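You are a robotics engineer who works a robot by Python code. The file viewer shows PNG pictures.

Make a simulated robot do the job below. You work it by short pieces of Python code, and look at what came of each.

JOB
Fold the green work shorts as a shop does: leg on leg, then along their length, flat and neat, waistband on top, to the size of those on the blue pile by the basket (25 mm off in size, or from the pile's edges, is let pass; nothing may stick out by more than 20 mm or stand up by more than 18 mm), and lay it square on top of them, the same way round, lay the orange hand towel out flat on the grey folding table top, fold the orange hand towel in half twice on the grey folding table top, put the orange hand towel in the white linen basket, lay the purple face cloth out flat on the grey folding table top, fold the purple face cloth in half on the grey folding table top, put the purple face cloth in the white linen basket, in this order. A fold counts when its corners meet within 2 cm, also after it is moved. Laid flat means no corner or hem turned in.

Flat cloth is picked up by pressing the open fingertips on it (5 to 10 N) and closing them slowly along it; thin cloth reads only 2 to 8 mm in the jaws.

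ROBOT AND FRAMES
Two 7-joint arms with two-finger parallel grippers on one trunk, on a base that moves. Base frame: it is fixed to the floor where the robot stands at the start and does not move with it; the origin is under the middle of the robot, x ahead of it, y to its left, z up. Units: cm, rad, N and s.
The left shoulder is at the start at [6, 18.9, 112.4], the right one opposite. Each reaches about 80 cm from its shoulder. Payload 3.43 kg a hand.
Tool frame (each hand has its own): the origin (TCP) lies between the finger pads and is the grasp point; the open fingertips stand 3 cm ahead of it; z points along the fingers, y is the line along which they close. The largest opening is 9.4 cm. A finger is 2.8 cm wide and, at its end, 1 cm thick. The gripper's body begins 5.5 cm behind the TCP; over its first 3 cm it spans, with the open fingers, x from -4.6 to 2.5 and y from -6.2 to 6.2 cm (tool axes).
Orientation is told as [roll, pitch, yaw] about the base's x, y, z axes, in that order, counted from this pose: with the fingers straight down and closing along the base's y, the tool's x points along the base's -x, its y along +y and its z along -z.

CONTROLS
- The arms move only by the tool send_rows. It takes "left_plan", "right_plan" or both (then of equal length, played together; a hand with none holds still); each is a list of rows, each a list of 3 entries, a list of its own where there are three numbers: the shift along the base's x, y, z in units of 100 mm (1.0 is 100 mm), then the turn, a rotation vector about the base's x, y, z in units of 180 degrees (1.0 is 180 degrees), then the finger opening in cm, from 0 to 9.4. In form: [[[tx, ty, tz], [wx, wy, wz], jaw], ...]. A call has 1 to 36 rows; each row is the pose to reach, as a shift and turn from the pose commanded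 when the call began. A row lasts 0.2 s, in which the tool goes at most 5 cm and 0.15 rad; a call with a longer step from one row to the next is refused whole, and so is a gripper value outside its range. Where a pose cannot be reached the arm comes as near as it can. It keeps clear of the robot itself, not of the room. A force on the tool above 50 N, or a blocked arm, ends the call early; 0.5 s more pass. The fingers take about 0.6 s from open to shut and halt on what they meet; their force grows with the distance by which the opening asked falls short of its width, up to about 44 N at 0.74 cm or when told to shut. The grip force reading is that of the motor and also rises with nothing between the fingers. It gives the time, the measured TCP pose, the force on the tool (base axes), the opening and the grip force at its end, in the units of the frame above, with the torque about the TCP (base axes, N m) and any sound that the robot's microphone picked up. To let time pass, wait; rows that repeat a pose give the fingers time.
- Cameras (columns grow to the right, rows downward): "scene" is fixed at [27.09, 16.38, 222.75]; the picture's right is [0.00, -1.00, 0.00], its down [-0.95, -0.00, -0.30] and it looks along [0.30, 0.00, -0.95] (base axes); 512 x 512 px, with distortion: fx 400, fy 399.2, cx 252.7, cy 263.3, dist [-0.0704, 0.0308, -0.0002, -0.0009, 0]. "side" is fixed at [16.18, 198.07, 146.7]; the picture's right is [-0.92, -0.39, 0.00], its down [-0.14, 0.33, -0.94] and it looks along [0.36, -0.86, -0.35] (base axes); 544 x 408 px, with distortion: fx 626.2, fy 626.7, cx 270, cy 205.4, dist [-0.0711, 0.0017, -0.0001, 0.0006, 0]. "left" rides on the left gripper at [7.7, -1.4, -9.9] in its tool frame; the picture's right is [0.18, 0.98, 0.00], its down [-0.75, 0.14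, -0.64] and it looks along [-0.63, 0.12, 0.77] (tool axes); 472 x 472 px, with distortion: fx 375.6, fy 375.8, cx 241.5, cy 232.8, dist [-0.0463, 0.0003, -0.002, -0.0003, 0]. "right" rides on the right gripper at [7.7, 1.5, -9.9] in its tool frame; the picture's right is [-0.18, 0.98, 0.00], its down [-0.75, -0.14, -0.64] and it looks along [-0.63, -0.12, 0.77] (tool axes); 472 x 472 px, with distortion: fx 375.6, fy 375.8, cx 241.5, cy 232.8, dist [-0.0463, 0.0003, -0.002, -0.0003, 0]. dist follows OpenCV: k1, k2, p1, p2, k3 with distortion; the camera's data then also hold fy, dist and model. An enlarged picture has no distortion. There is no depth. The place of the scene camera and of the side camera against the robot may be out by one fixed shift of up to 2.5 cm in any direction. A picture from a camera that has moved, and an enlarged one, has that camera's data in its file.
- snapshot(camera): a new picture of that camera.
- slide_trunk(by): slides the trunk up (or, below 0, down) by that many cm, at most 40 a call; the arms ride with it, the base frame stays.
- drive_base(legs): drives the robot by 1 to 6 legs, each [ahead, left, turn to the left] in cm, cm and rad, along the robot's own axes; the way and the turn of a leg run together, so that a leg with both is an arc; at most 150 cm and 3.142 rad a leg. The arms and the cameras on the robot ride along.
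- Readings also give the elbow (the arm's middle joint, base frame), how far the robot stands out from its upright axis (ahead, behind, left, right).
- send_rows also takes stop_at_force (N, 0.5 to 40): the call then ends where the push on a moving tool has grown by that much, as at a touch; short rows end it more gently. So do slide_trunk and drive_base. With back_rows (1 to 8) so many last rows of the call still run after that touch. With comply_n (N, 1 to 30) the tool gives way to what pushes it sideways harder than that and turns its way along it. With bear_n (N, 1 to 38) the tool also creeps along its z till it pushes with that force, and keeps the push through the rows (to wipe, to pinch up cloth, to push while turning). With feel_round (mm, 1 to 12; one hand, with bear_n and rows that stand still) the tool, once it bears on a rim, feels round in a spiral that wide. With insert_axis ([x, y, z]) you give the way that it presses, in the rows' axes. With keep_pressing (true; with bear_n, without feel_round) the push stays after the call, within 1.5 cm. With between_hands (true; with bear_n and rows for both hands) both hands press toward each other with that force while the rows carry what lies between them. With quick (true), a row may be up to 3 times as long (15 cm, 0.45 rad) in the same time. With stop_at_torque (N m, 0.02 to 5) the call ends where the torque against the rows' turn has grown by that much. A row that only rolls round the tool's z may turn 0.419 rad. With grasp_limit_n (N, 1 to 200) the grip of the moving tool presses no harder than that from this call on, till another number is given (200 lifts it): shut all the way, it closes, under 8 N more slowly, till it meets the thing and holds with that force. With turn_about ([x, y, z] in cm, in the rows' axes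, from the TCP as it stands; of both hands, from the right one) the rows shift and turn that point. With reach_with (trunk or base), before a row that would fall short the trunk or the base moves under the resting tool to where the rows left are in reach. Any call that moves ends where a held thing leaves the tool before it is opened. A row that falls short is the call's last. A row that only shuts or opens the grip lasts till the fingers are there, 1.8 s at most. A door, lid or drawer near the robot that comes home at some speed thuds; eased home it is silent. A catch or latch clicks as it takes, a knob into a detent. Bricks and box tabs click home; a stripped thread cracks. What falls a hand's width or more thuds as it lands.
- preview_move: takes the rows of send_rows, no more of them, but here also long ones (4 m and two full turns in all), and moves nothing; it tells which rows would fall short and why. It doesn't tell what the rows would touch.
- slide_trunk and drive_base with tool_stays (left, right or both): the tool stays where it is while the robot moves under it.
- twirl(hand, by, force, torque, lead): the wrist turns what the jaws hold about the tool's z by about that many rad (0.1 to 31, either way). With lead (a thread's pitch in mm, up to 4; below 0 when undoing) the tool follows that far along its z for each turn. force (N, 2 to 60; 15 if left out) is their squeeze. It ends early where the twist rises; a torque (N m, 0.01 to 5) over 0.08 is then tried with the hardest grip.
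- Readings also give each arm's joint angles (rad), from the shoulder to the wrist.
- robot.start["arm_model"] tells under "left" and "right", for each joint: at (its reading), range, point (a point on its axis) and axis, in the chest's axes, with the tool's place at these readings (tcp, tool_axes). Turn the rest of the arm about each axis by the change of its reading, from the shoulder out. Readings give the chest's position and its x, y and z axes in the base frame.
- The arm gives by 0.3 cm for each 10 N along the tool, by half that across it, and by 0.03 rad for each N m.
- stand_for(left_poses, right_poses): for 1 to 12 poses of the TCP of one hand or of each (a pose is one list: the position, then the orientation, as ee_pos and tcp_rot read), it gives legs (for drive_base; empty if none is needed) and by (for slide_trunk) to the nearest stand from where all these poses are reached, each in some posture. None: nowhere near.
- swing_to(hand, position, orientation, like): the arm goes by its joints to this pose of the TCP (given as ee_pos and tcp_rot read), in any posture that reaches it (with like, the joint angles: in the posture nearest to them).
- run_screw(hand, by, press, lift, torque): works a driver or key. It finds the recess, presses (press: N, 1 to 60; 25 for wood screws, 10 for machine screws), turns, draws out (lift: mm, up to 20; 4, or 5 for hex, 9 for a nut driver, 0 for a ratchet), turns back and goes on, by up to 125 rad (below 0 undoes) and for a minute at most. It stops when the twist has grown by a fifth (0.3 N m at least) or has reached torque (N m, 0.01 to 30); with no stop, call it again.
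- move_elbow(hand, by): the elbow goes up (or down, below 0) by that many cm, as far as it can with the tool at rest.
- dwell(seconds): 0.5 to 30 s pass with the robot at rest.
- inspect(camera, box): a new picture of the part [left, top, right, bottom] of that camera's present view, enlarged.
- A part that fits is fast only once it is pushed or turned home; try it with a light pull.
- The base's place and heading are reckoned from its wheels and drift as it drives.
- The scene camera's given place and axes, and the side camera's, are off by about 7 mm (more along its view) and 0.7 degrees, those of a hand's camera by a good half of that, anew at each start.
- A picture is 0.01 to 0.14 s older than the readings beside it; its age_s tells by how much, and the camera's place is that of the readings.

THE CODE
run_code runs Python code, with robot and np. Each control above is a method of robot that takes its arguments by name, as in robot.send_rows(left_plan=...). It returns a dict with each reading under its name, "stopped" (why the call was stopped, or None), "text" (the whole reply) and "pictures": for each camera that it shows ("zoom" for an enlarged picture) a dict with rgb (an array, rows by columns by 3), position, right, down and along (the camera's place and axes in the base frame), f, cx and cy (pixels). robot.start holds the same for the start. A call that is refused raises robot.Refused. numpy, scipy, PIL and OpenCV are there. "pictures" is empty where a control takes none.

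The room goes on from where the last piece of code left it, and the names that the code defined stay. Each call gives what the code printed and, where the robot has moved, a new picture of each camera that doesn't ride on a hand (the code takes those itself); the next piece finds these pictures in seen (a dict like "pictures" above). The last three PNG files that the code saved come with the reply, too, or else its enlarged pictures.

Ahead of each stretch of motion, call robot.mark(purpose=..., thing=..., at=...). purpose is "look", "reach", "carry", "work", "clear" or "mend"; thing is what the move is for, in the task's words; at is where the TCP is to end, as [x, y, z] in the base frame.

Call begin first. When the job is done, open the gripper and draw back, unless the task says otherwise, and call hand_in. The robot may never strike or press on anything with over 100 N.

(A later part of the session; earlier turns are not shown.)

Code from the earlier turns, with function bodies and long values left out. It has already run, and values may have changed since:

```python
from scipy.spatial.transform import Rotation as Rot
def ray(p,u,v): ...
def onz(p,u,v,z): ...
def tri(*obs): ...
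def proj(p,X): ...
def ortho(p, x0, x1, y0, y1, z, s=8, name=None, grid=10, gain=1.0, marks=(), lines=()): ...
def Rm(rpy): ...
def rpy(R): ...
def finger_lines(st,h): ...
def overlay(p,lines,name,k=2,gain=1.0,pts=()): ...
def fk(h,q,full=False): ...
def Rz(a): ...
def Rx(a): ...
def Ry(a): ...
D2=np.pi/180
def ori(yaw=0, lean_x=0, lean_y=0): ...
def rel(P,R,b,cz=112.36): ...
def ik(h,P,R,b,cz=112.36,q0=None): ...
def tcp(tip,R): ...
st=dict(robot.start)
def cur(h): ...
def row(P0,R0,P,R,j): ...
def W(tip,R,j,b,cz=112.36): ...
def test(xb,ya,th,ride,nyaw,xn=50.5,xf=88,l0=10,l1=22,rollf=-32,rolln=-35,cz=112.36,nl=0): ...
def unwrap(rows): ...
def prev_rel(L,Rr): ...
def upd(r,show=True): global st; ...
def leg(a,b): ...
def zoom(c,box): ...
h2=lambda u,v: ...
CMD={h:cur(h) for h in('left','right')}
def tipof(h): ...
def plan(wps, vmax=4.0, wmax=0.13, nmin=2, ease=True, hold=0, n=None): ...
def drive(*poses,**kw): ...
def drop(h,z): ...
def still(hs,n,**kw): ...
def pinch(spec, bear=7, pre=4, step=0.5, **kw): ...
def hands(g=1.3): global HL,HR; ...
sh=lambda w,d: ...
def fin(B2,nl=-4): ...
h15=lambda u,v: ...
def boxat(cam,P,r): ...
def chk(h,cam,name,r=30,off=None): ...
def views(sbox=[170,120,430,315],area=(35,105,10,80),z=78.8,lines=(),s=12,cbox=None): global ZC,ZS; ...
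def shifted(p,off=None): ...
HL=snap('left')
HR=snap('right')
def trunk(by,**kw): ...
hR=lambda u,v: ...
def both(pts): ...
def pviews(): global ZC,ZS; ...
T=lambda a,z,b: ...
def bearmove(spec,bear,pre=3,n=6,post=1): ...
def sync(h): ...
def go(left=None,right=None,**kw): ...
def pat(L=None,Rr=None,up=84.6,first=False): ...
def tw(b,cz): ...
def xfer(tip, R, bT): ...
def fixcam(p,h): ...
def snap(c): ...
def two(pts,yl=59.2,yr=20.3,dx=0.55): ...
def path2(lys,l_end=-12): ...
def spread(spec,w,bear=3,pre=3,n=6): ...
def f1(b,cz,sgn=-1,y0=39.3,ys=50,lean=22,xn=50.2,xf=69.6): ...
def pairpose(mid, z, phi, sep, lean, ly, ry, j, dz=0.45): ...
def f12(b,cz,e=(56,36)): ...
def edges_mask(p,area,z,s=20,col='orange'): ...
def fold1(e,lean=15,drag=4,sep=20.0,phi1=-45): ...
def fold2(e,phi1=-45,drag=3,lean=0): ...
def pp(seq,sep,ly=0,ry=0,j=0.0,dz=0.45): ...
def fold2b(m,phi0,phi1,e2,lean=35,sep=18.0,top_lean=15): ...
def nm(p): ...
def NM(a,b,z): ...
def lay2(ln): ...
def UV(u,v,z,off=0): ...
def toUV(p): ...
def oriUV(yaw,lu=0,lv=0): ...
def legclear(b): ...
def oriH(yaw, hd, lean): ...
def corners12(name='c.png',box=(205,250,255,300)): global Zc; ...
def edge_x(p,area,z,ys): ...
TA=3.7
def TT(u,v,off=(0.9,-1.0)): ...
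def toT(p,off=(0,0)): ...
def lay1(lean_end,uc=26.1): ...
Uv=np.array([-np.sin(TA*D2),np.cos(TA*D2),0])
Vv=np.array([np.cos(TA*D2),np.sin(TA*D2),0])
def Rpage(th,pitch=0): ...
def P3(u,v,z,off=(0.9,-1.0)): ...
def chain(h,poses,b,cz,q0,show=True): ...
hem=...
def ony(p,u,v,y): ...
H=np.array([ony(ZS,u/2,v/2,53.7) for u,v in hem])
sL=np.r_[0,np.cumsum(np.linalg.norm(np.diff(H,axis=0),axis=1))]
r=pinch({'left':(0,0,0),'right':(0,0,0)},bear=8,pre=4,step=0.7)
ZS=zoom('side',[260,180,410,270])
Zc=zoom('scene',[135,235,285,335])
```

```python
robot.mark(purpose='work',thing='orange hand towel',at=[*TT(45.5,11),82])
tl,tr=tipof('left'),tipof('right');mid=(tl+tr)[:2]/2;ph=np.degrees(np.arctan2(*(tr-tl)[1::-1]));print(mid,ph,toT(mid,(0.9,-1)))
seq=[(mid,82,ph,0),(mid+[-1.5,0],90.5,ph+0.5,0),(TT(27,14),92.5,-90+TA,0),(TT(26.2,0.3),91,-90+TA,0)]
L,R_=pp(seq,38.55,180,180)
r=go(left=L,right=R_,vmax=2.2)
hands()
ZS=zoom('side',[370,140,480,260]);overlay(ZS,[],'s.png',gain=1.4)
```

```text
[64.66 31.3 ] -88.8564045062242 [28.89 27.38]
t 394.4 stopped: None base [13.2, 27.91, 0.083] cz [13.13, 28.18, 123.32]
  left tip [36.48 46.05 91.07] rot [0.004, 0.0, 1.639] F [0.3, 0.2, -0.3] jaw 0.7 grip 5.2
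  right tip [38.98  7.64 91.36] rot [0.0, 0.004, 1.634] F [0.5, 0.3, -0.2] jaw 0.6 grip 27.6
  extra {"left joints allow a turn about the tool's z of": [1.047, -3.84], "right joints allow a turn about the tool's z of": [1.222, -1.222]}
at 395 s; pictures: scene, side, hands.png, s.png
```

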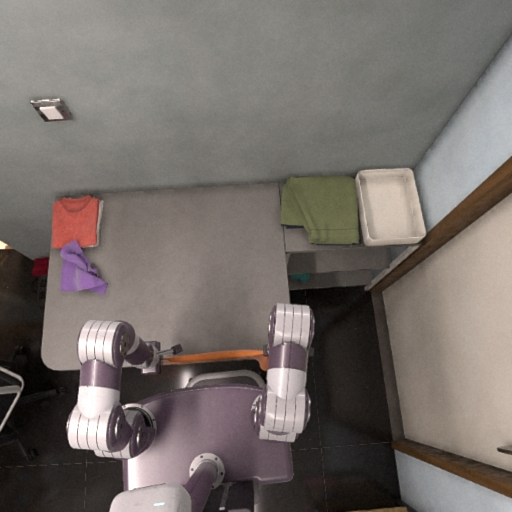

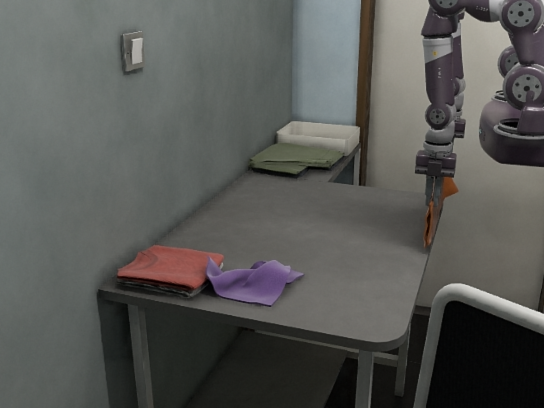

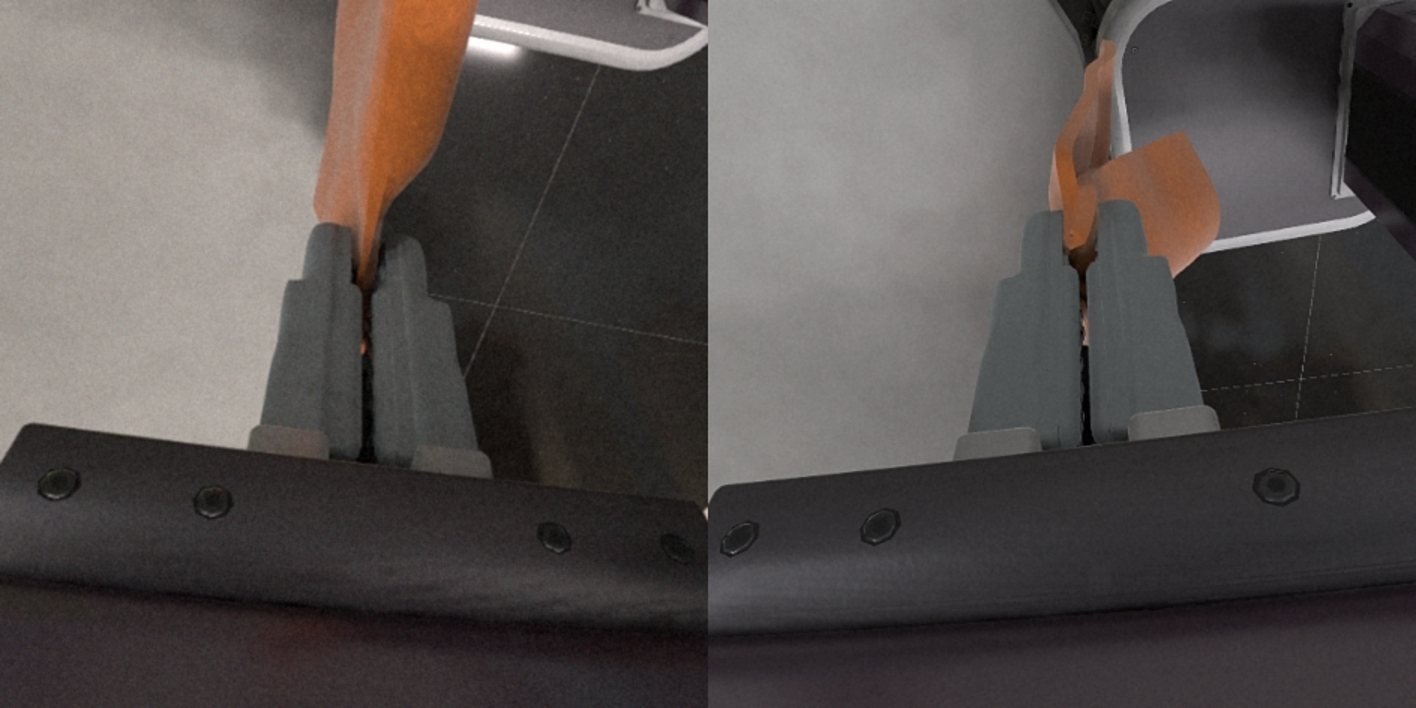

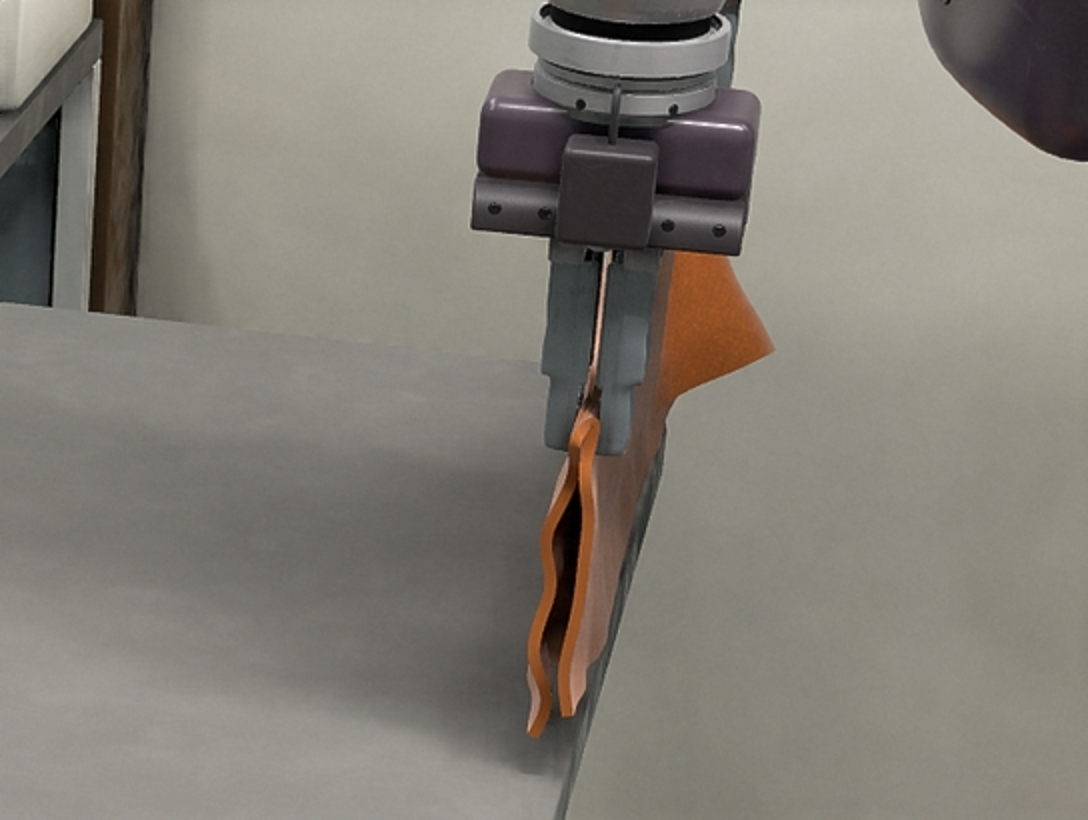

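```python
Z2=fixcam(zoom('right',[190,10,370,210]),'right');overlay(Z2,[],'a.png',gain=1.2)
Z3=zoom('scene',[220,325,300,395]);overlay(Z3,[],'b.png',gain=1.4)
Z4=zoom('side',[420,165,470,215]);overlay(Z4,[],'s.png',gain=1.4)
print(tri((HR,(1185-708)/1.5,133/1.5),(ZS,774/2,349/2)), tipof('right'))
```

```text
(array([34.13,  7.95, 82.43]), [0.88, 0.88]) [38.98  7.64 91.36]
at 395 s; pictures: a.png, b.png, s.png
```

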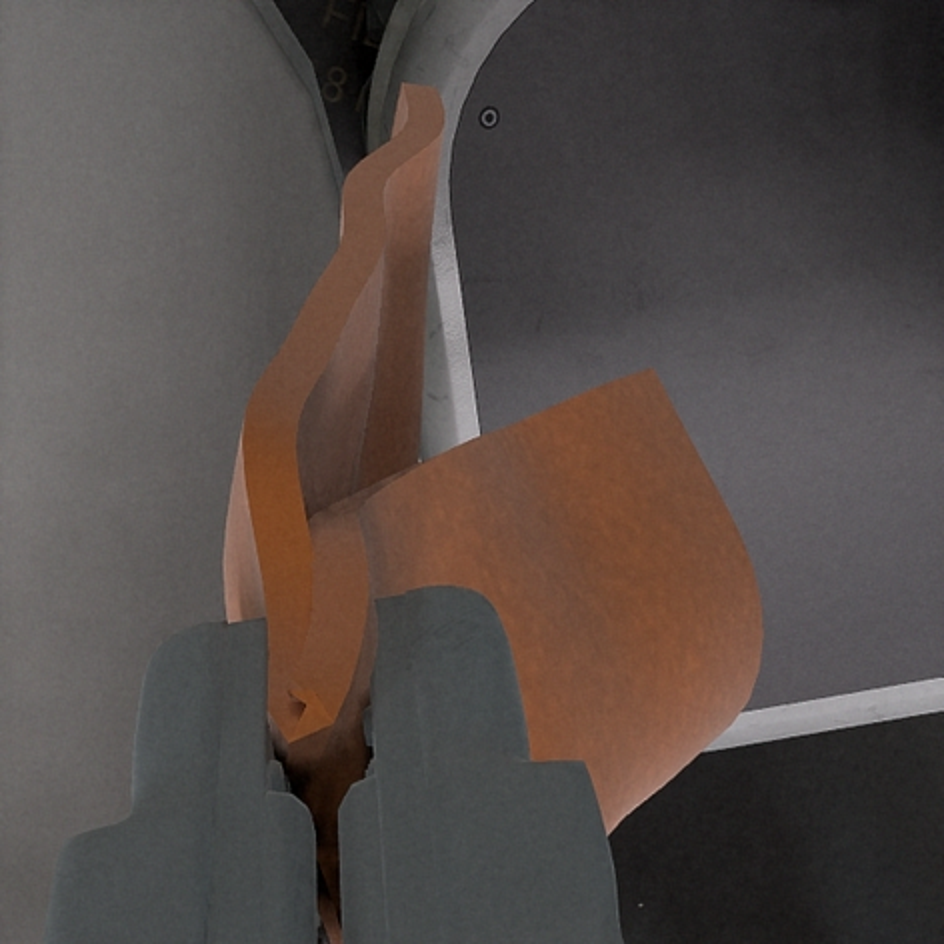

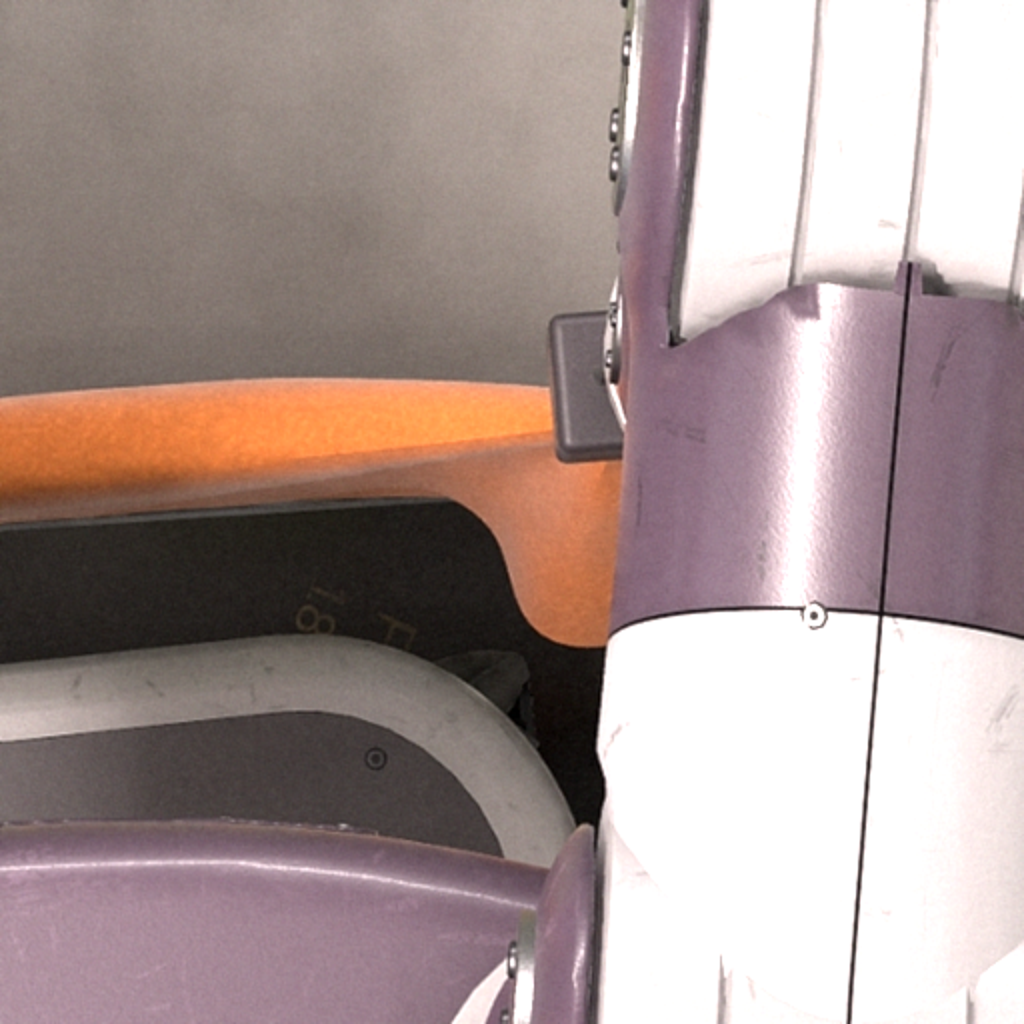

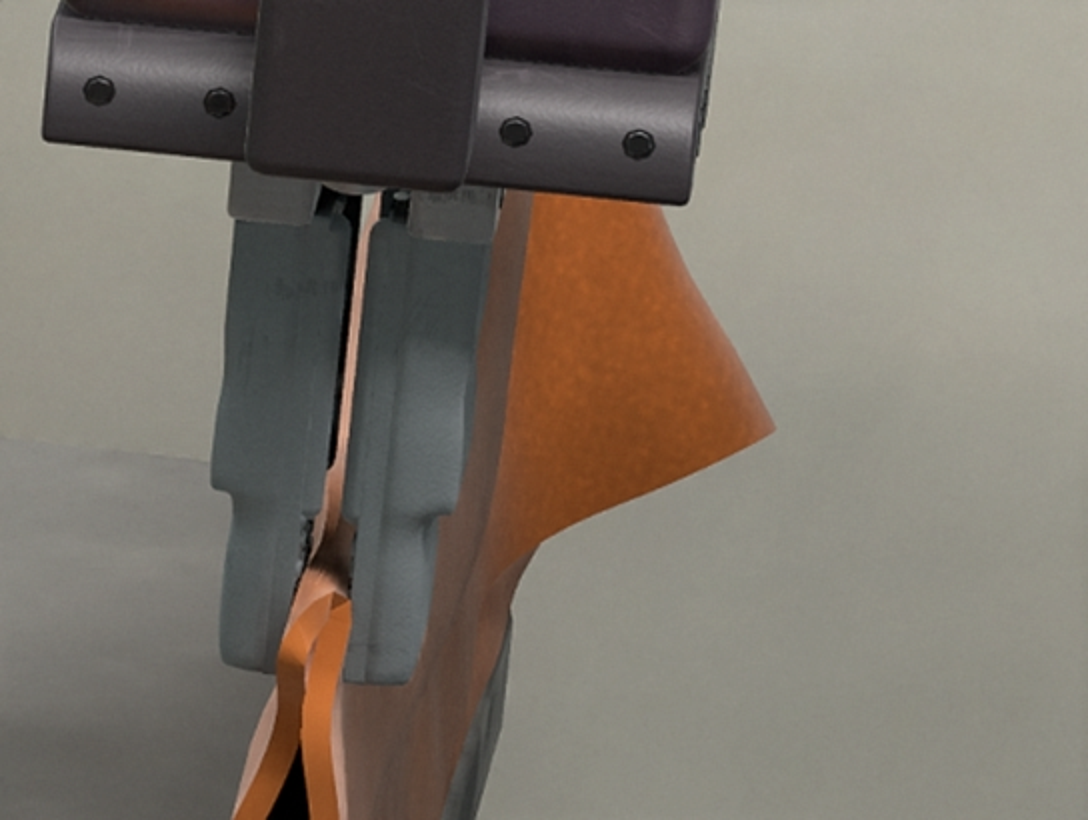

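```python
tr=CMD['right'][0]+3*CMD['right'][1][:,2]
def Rr1(out,back=0,yaw=0): return Rot.from_rotvec(-Uv*(-back)*D2).as_matrix()@Rot.from_rotvec(-Vv*out*D2).as_matrix()@ori(90+TA+yaw)
print(Rr1(22)[:,2],Rr1(0,20)[:,2])
r=go(right=[(tr-0.5*Uv+[0,0,0.3],Rr1(22),0)],wmax=0.08)
hands()
Z4=zoom('side',[390,150,480,260]);overlay(Z4,[],'s.png',gain=1.4)
```

```text
[ 0.02 -0.37 -0.93] [-0.34 -0.02 -0.94]
t 397.5 stopped: None base [13.2, 27.91, 0.083] cz [13.15, 28.22, 123.32]
  left tip [36.5  46.06 91.06] rot [0.004, 0.002, 1.639] F [0.2, -1.3, 0.1] jaw 0.7 grip 5.2
  right tip [38.99  7.15 91.72] rot [-0.005, 0.384, 1.632] F [0.4, 0.9, 0.1] jaw 0.49 grip 44.5
  extra {"right joints allow a turn about the tool's z of": [0.524, -0.873]}
at 398 s; pictures: scene, side, hands.png, s.png
```

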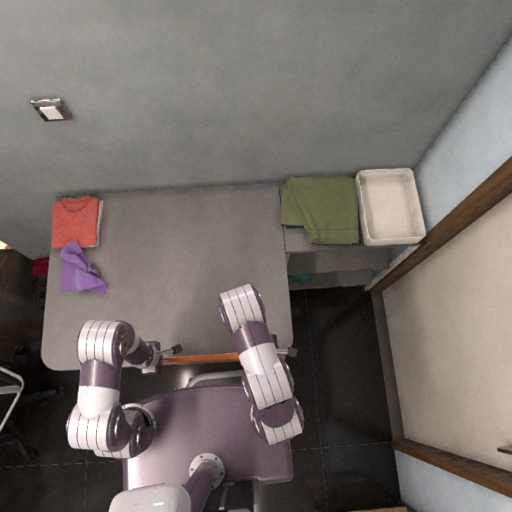

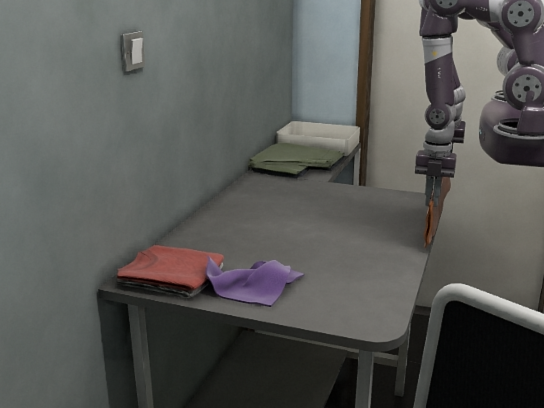

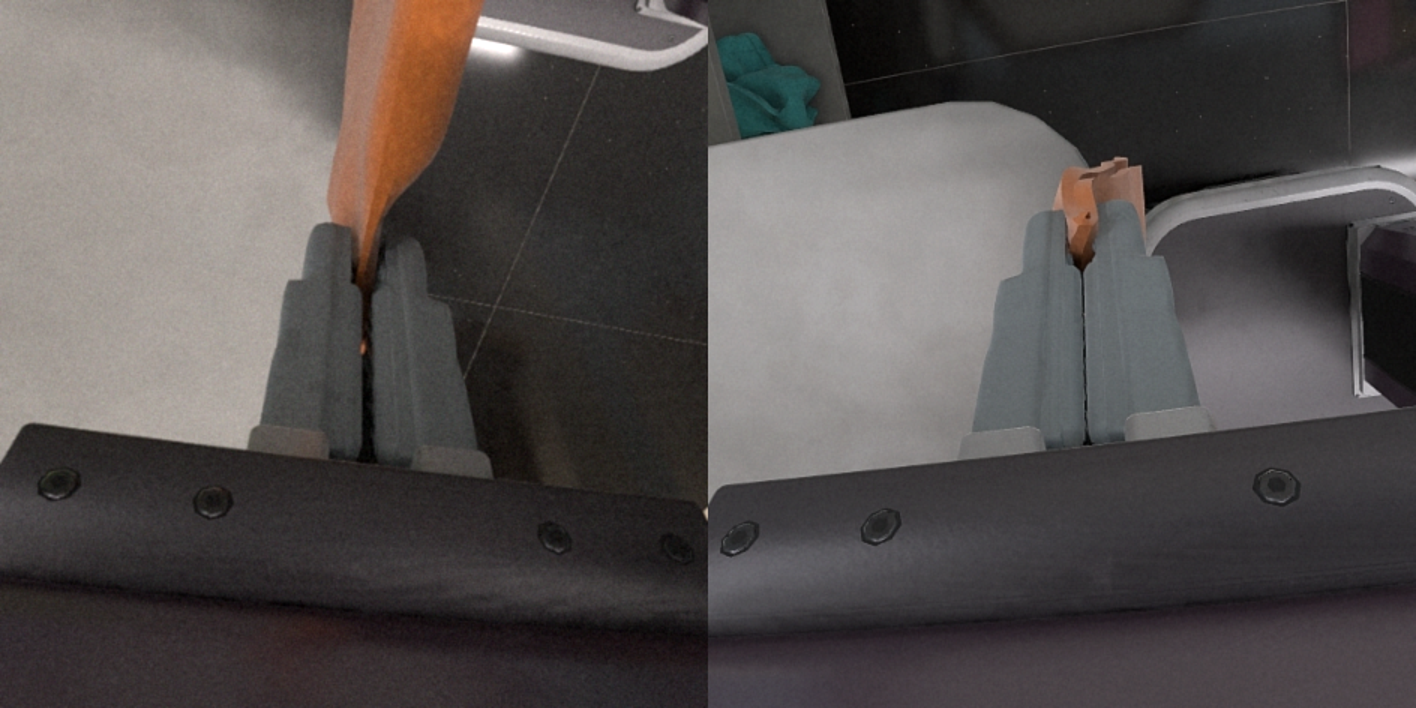

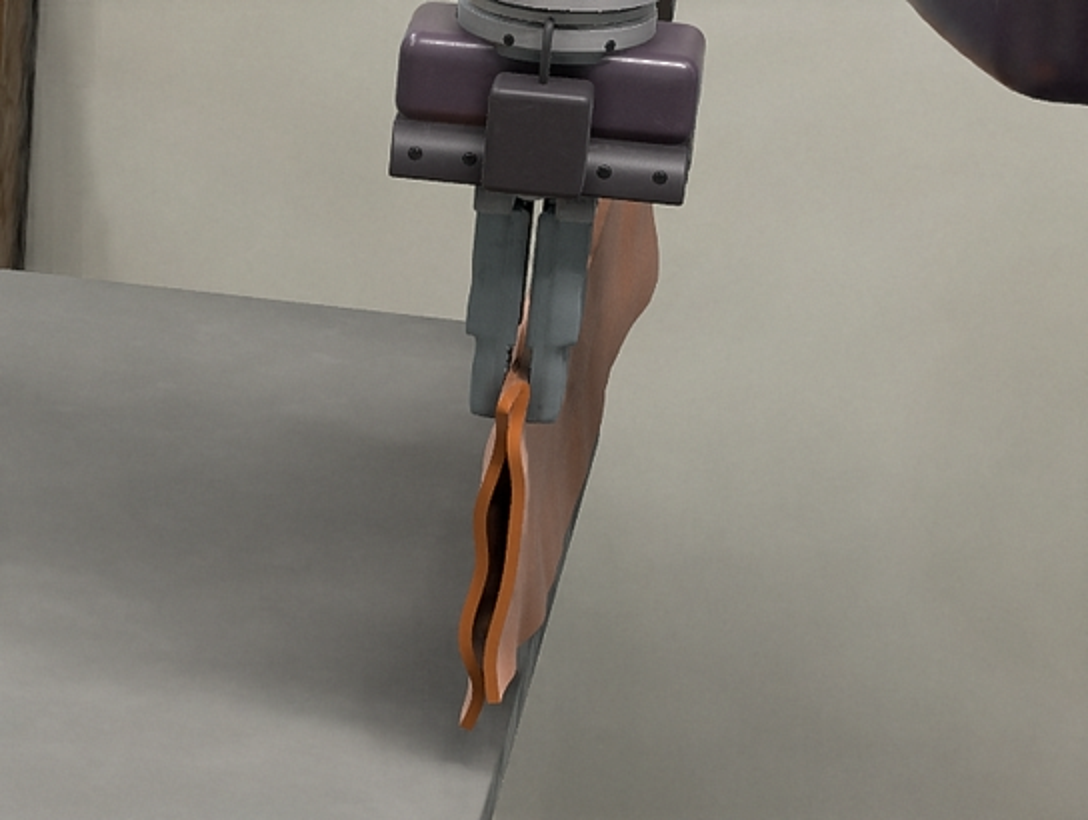

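```python
Z2=fixcam(zoom('right',[200,70,320,190]),'right');overlay(Z2,[],'a.png',gain=1.2)
def lay1b(out=22,le=30,uc=26.2,vend=10.8,du=0):
    seq=[(1.6,88.9,-2),(4.3,87.2,-8),(7.0,84.6,-le*0.55),(9.3,81.7,-le*0.85),(vend,79.6,-le)]
    L=[];R_=[]
    for v,z,ln in seq:
        L.append((P3(uc+19.27,v,z),Rot.from_rotvec(-Uv*ln*D2).as_matrix()@ori(90+TA),0))
        R_.append((P3(uc-19.27-0.4,v,z+0.75),Rr1(out,-ln),0))
    return L,R_
L,R_=lay1b();go(left=L,right=R_,vmax=1.5,dry=True)
print(L[-1][1][:,2],R_[-1][1][:,2])
```

```text
PREVIEW 13 rows: left hand would fall short: row 6, 7, 8, 9, 10, 11, 12, 13 (row 6: the arm can't take that pose from this posture; short by 0.7 cm and 0.017 rad; another posture of the arm reaches the last pose; with reach_with the robot looks for a place from which the rows are in reach)
right hand would fall short: row 6, 7, 8, 9, 10, 11, 12, 13 (row 6: joint 7 at its end (1 is at the shoulder); short by 0.6 cm and 0.017 rad; another posture of the arm reaches the last pose; with reach_with the robot looks for a place from which the rows are in reach)
[-0.5  -0.03 -0.87] [-0.44 -0.4  -0.8 ]
at 398 s; pictures: scene, side, a.png
```

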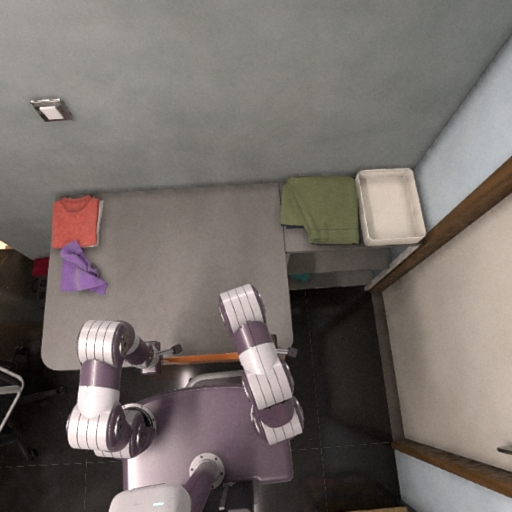

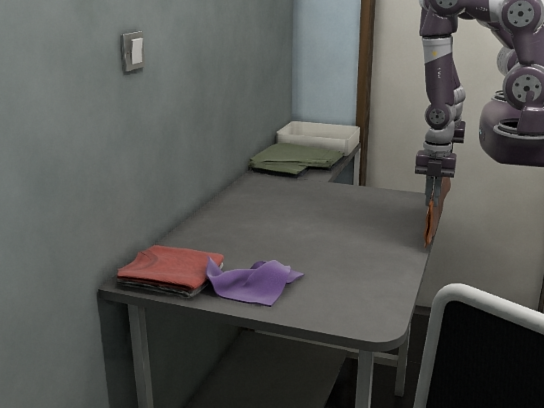

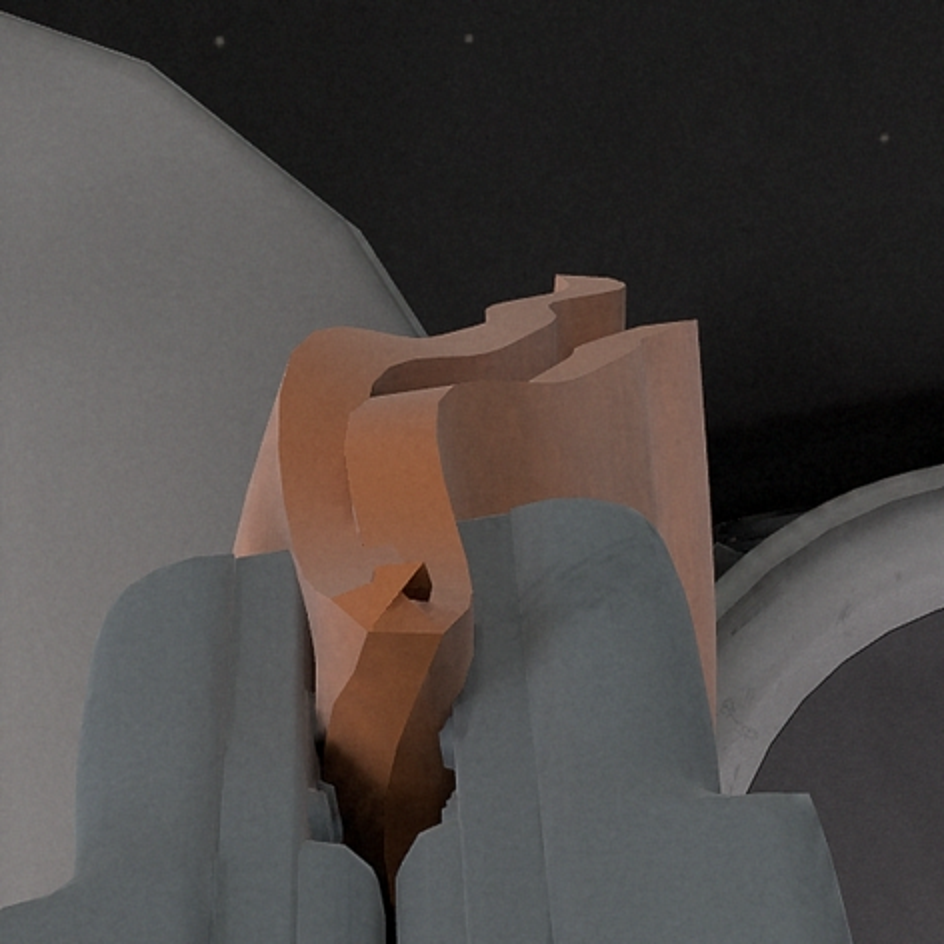

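```python
print(st['left_joint angles'],st['right_joint angles'])
bb=tuple(st['robot x, y, heading']);cz=st['chest position'][2]
print('left');chain('left',[(w[0],w[1]) for w in L],bb,cz,st['left_joint angles'])
print('right');chain('right',[(w[0],w[1]) for w in R_],bb,cz,st['right_joint angles'])
```

```text
[-0.157, 0.202, 0.967, 2.101, -0.016, -0.129, 1.728] [-0.246, 0.56, 0.581, 2.335, 1.031, -0.436, -2.272]
left
[-0.13  0.32  0.96  1.99 -0.04 -0.09  1.72] 0.0 elbow [26.9  16.15 16.33] wrist [ 26.92  16.15 -10.93]
[-0.11  0.45  0.91  1.79  0.1   0.13  1.56] 0.0 elbow [28.91 16.4  14.23] wrist [ 32.07  16.06 -12.85]
[-0.09  0.68  0.79  1.56  0.05  0.39  1.59] 0.0 elbow [31.96 16.51 10.35] wrist [ 38.17  15.94 -16.19]
[-0.08  0.96  0.65  1.31  0.04  0.67  1.59] 0.0 elbow [34.51 16.59  5.17] wrist [ 43.91  15.84 -20.41]
[-0.08  1.14  0.55  1.14  0.04  0.83  1.59] 0.0 elbow [35.57 16.65  1.35] wrist [ 47.05  15.78 -23.37]
right
[-0.24  0.69  0.5   2.27  1.12 -0.4  -2.38] 0.0 elbow [ 31.35 -12.76  14.87] wrist [ 26.3  -13.98 -11.9 ]
[-0.19  0.92  0.21  2.23  1.55 -0.35 -2.91] 0.0 elbow [ 33.84 -13.58  13.35] wrist [ 31.27 -14.07 -13.79]
[-0.16  1.25 -0.22  2.33  1.57 -0.34 -2.98] 2.82 elbow [ 35.97 -14.13  10.32] wrist [ 33.52 -14.52 -16.83]
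[-0.13  1.35 -0.22  2.23  1.52 -0.33 -2.98] 6.35 elbow [ 36.94 -14.7    7.24] wrist [ 34.61 -15.02 -19.93]
[-0.12  1.41 -0.21  2.15  1.49 -0.32 -2.98] 8.25 elbow [ 37.38 -15.04   5.22] wrist [ 35.32 -15.3  -21.97]
at 398 s; pictures: none, as the robot has not moved
```

```python
def Rb(back,hd,out=0): # lean back (fingers toward heading hd+180), then tip out
    return Rot.from_rotvec(np.array([-np.sin(hd*D2),np.cos(hd*D2),0])*back*D2).as_matrix()@Rot.from_rotvec(-Vv*out*D2).as_matrix()@ori(90+TA)
uc=26.2;uL=uc+19.27;uR=uc-19.27
L0=[(P3(uL,0.4,91.1),Rb(-2,-4.2),0),(P3(uL,0.7,91.1),Rb(7,-4.2),0),(P3(uL,1.0,91),Rb(15,-4.2),0),(P3(uL,1.2,90.8),Rb(16,0),0)]
R0=[(P3(uR,0.4,91.5),Rb(-2,-5.7,0),0),(P3(uR,0.7,91.5),Rb(7,-5.7,0),0),(P3(uR,1.0,91.4),Rb(17,-5.7,2),0),(P3(uR-0.4,1.2,91.5),Rb(18,TA,20),0)]
seq=[(2.4,88.9,17),(4.8,87.2,19),(7.2,84.6,23),(9.3,81.7,27),(10.8,79.6,30)]
L1=[(P3(uL,v,z),Rb(b,TA),0) for v,z,b in seq];R1=[(P3(uR-0.4,v,z+0.75),Rb(max(b,19),TA,20),0) for v,z,b in seq]
go(left=L0+L1,right=R0+R1,vmax=1.5,wmax=0.12,dry=True)
chain('right',[(w[0],w[1]) for w in R0+R1],bb,cz,st['right_joint angles']);
```

```text
PREVIEW 23 rows: every row is in reach
[ 0.19  0.51  0.56  2.4  -0.   -0.37 -1.74] 0.0 elbow [ 28.92 -23.25  18.34] wrist [ 23.37 -22.2   -8.33]
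[ 0.18  0.56  0.47  2.32  0.   -0.08 -1.74] 0.0 elbow [ 29.35 -23.25  18.69] wrist [ 27.3  -22.87  -8.49]
[ 0.15  0.64  0.41  2.19 -0.13  0.21 -1.58] 0.0 elbow [ 30.49 -22.62  17.83] wrist [ 31.55 -22.78  -9.42]
[-0.15  0.48  0.74  1.94 -0.72  0.45 -0.73] 0.0 elbow [ 29.06 -15.29  16.3 ] wrist [ 31.94 -14.85 -10.82]
[-0.14  0.58  0.72  1.86 -0.7   0.46 -0.77] 0.0 elbow [ 30.51 -15.31  14.31] wrist [ 33.51 -14.88 -12.79]
[-0.13  0.68  0.68  1.76 -0.66  0.49 -0.82] 0.0 elbow [ 31.85 -15.45  12.47] wrist [ 35.91 -14.93 -14.49]
[-0.11  0.86  0.59  1.61 -0.54  0.6  -0.98] 0.0 elbow [ 33.92 -15.66   8.99] wrist [ 39.74 -15.   -17.64]
[-0.1   1.05  0.5   1.43 -0.45  0.72 -1.11] 0.0 elbow [ 35.45 -15.85   4.93] wrist [ 43.24 -15.06 -21.19]
[-0.09  1.19  0.43  1.29 -0.4   0.83 -1.19] 0.0 elbow [ 36.2  -16.     1.68] wrist [ 45.76 -15.11 -23.84]
at 398 s; pictures: scene, side
```

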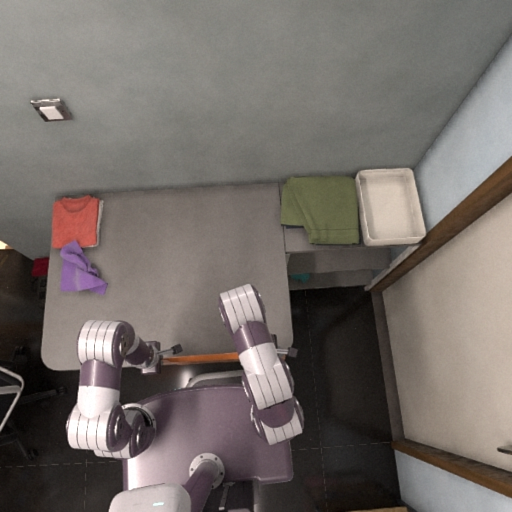

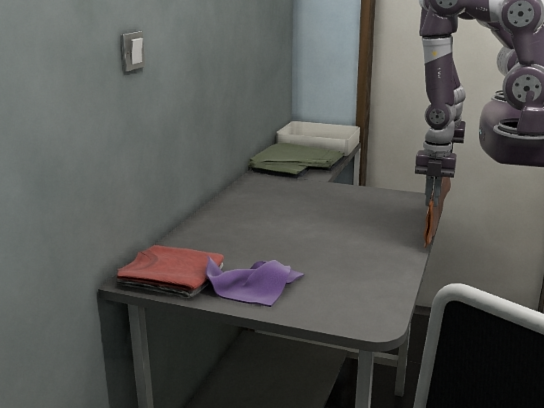

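```python
r=go(left=L0,right=R0,vmax=1.5,wmax=0.11)
print(st['left_joint angles'],st['right_joint angles'])
Z2=fixcam(zoom('right',[180,40,360,220]),'right');overlay(Z2,[],'a.png',gain=1.2)
Z4=zoom('side',[390,150,480,260]);overlay(Z4,[],'s.png',gain=1.4)
```

```text
t 400.5 stopped: None base [13.2, 27.91, 0.083] cz [13.16, 28.2, 123.44]
  left tip [37.43 46.13 90.79] rot [0.276, -0.016, 1.632] F [0.3, -0.2, -0.7] jaw 0.7 grip 4.8
  right tip [39.9   7.34 91.42] rot [0.33, 0.334, 1.747] F [0.5, -0.3, 0.3] jaw 0.49 grip 43.6
  extra {"left joints allow a turn about the tool's z of": [4.538, -1.396], "right joints allow a turn about the tool's z of": [4.014, -2.443]}
[-0.134, 0.396, 0.815, 1.908, 0.052, 0.297, 1.635] [-0.148, 0.323, 0.983, 1.784, -0.648, 0.504, -0.822]
at 401 s; pictures: scene, side, a.png, s.png
```

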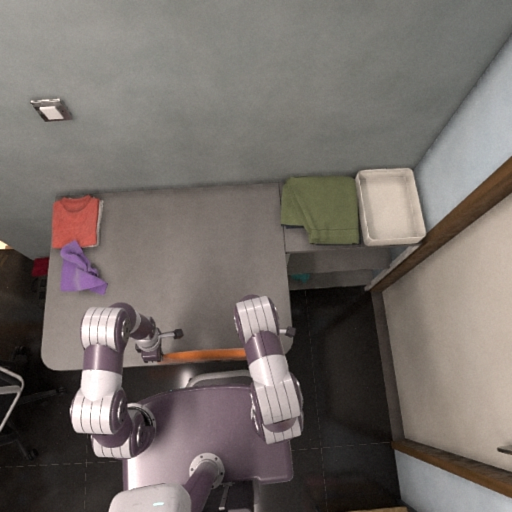

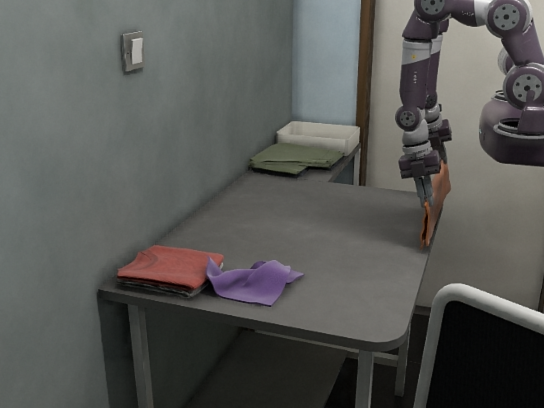

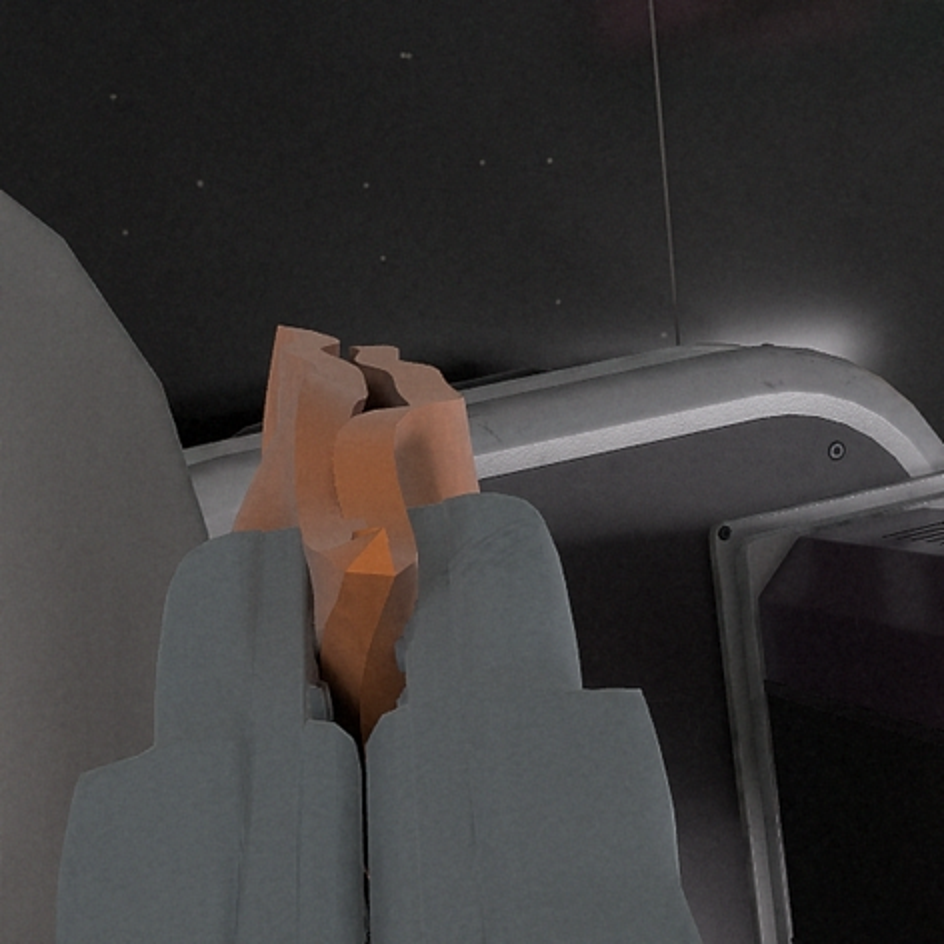

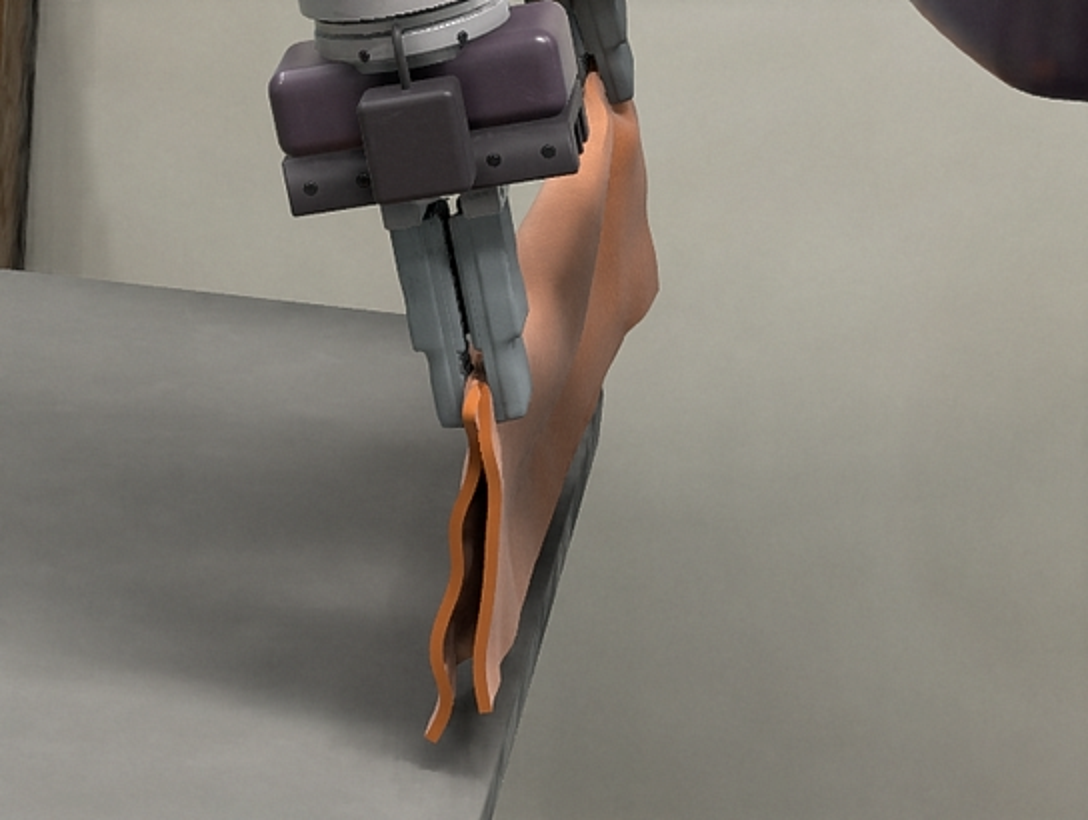

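```python
seq=[(-1.6,90.2,17),(-1.6,88.0,18),(2.5,86.6,20),(6,84.4,24),(9,81.6,28),(10.9,79.7,30)]
L1=[(P3(uL,v,z),Rb(b,TA),0) for v,z,b in seq];R1=[(P3(uR-0.5,v,z+0.75),Rb(max(b,19),TA,20),0) for v,z,b in seq]
r=go(left=L1,right=R1,vmax=1.3)
hands()
ZS=zoom('side',[340,180,460,270]);overlay(ZS,[],'s.png',gain=1.4)
ZC=zoom('scene',[140,290,310,390]);ortho(ZC,30,60,-3,55,79.2,s=18,name='t.png',gain=1.25,grid=2)
```

```text
t 406.1 stopped: None base [13.2, 27.91, 0.083] cz [13.26, 28.22, 123.22]
  left tip [47.05 46.73 79.69] rot [0.52, 0.0, 1.639] F [0.2, 0.0, -0.3] jaw 0.7 grip 4.9
  right tip [49.64  7.81 80.49] rot [0.552, 0.304, 1.812] F [0.3, 0.0, 1.0] jaw 0.49 grip 43.7
  extra {"left joints allow a turn about the tool's z of": [4.538, -1.396], "right joints allow a turn about the tool's z of": [4.189, -1.745]}
at 406 s; pictures: scene, side, hands.png, s.png, t.png
```

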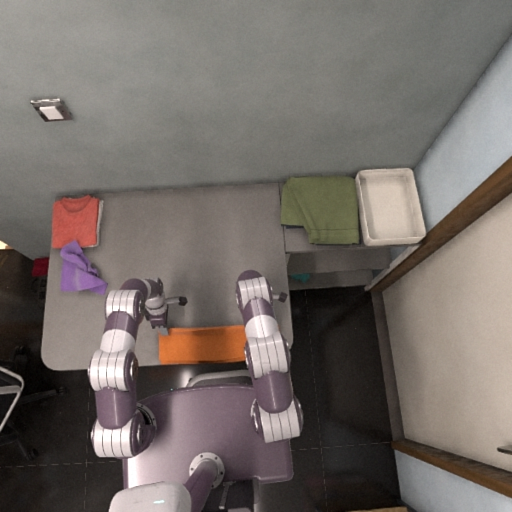

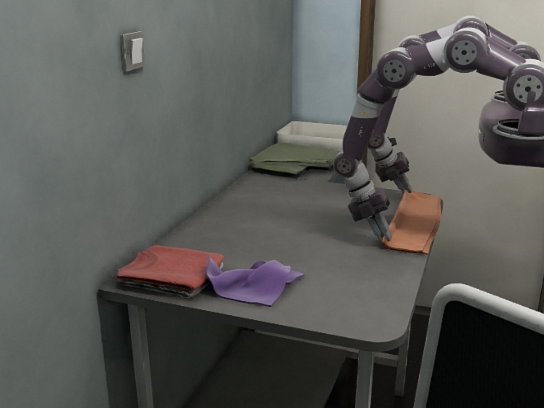

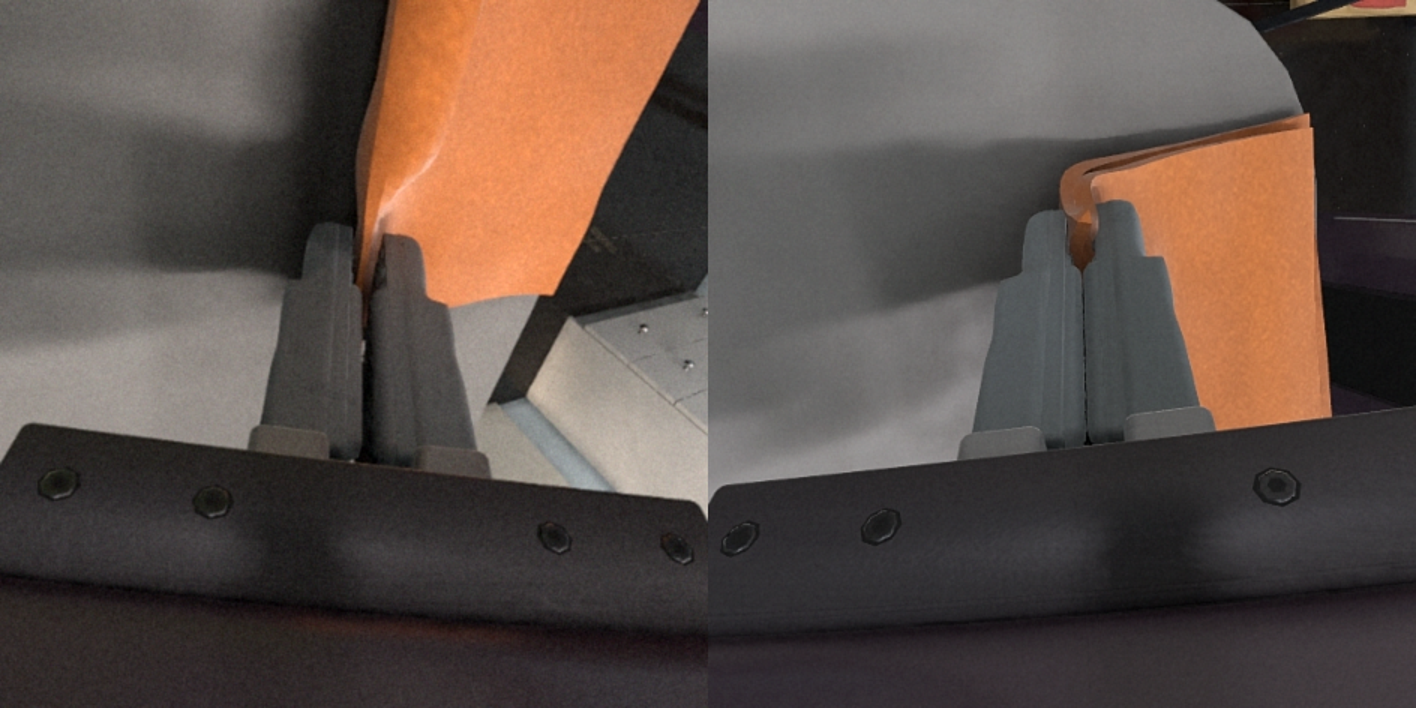

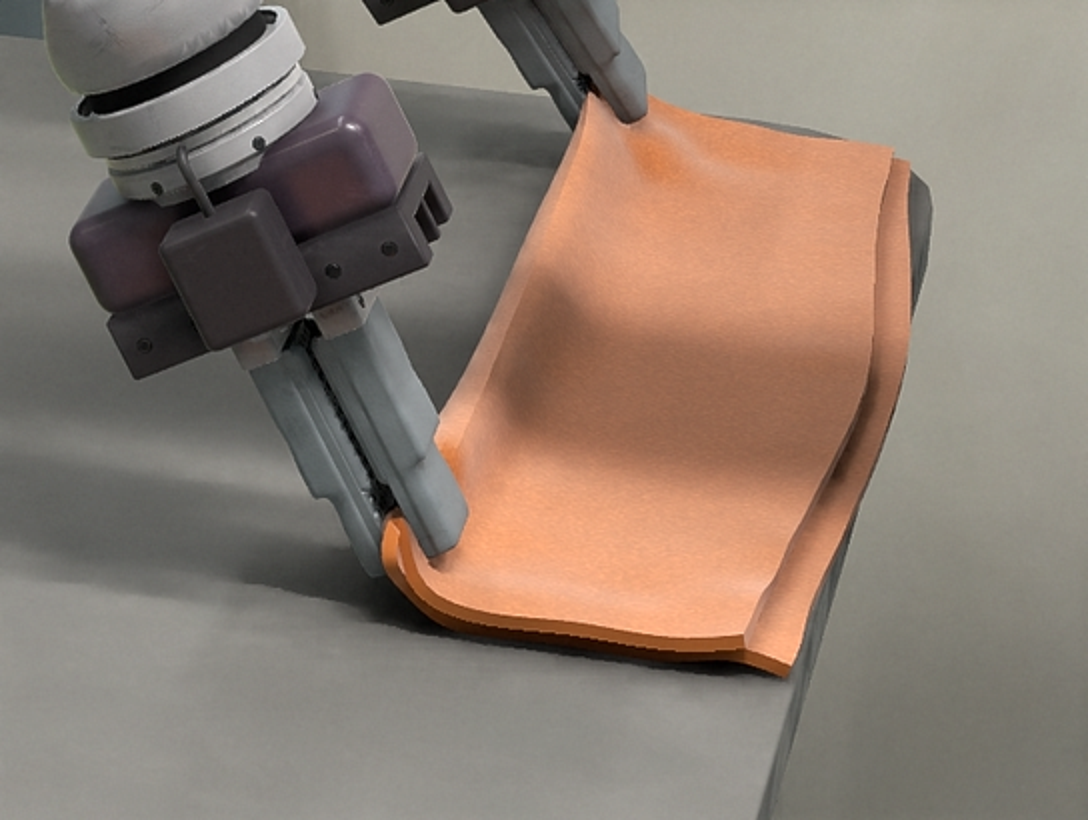

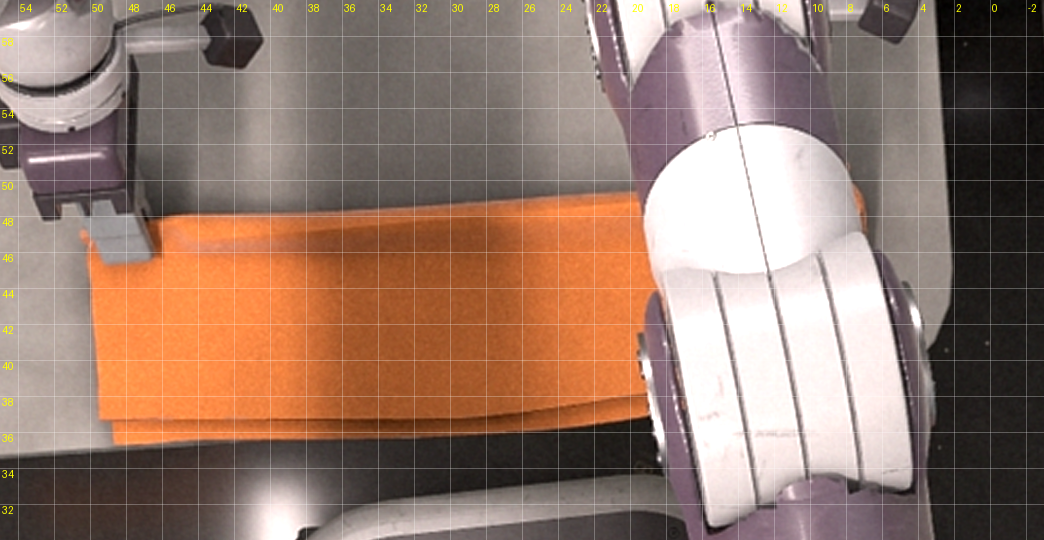

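```python
robot.mark(purpose='mend',thing='orange hand towel',at=[*TT(45.5,12.5),82.3])
seq=[(9.0,82.2,26,3),(6.0,85.6,21,6),(3.0,88.7,16,8)]
L1=[(P3(uL+0.2*o/8,v,z+0.1),Rb(b,TA,-o),0) for v,z,b,o in seq];R1=[(P3(uR-0.5,v+0.4,z+0.6),Rb(max(b,19),TA,20),0) for v,z,b,o in seq]
r=go(left=L1,right=R1,vmax=1.6)
Z2=fixcam(zoom('right',[180,40,360,220]),'right');overlay(Z2,[],'a.png',gain=1.2)
Z4=zoom('side',[385,170,475,260]);overlay(Z4,[],'s.png',gain=1.4)
ZC=zoom('scene',[140,320,220,390]);overlay(ZC,[],'t.png',gain=1.3)
```

```text
t 408.5 stopped: None base [13.2, 27.91, 0.083] cz [13.16, 28.19, 123.21]
  left tip [39.21 46.43 88.8 ] rot [0.281, -0.134, 1.599] F [0.3, -0.3, -0.5] jaw 0.7 grip 5.1
  right tip [41.99  7.29 89.25] rot [0.358, 0.328, 1.758] F [0.1, -0.3, 0.3] jaw 0.49 grip 43.8
  extra {"left joints allow a turn about the tool's z of": [5.061, -1.047], "right joints allow a turn about the tool's z of": [4.014, -2.269]}
at 409 s; pictures: scene, side, a.png, s.png, t.png
```

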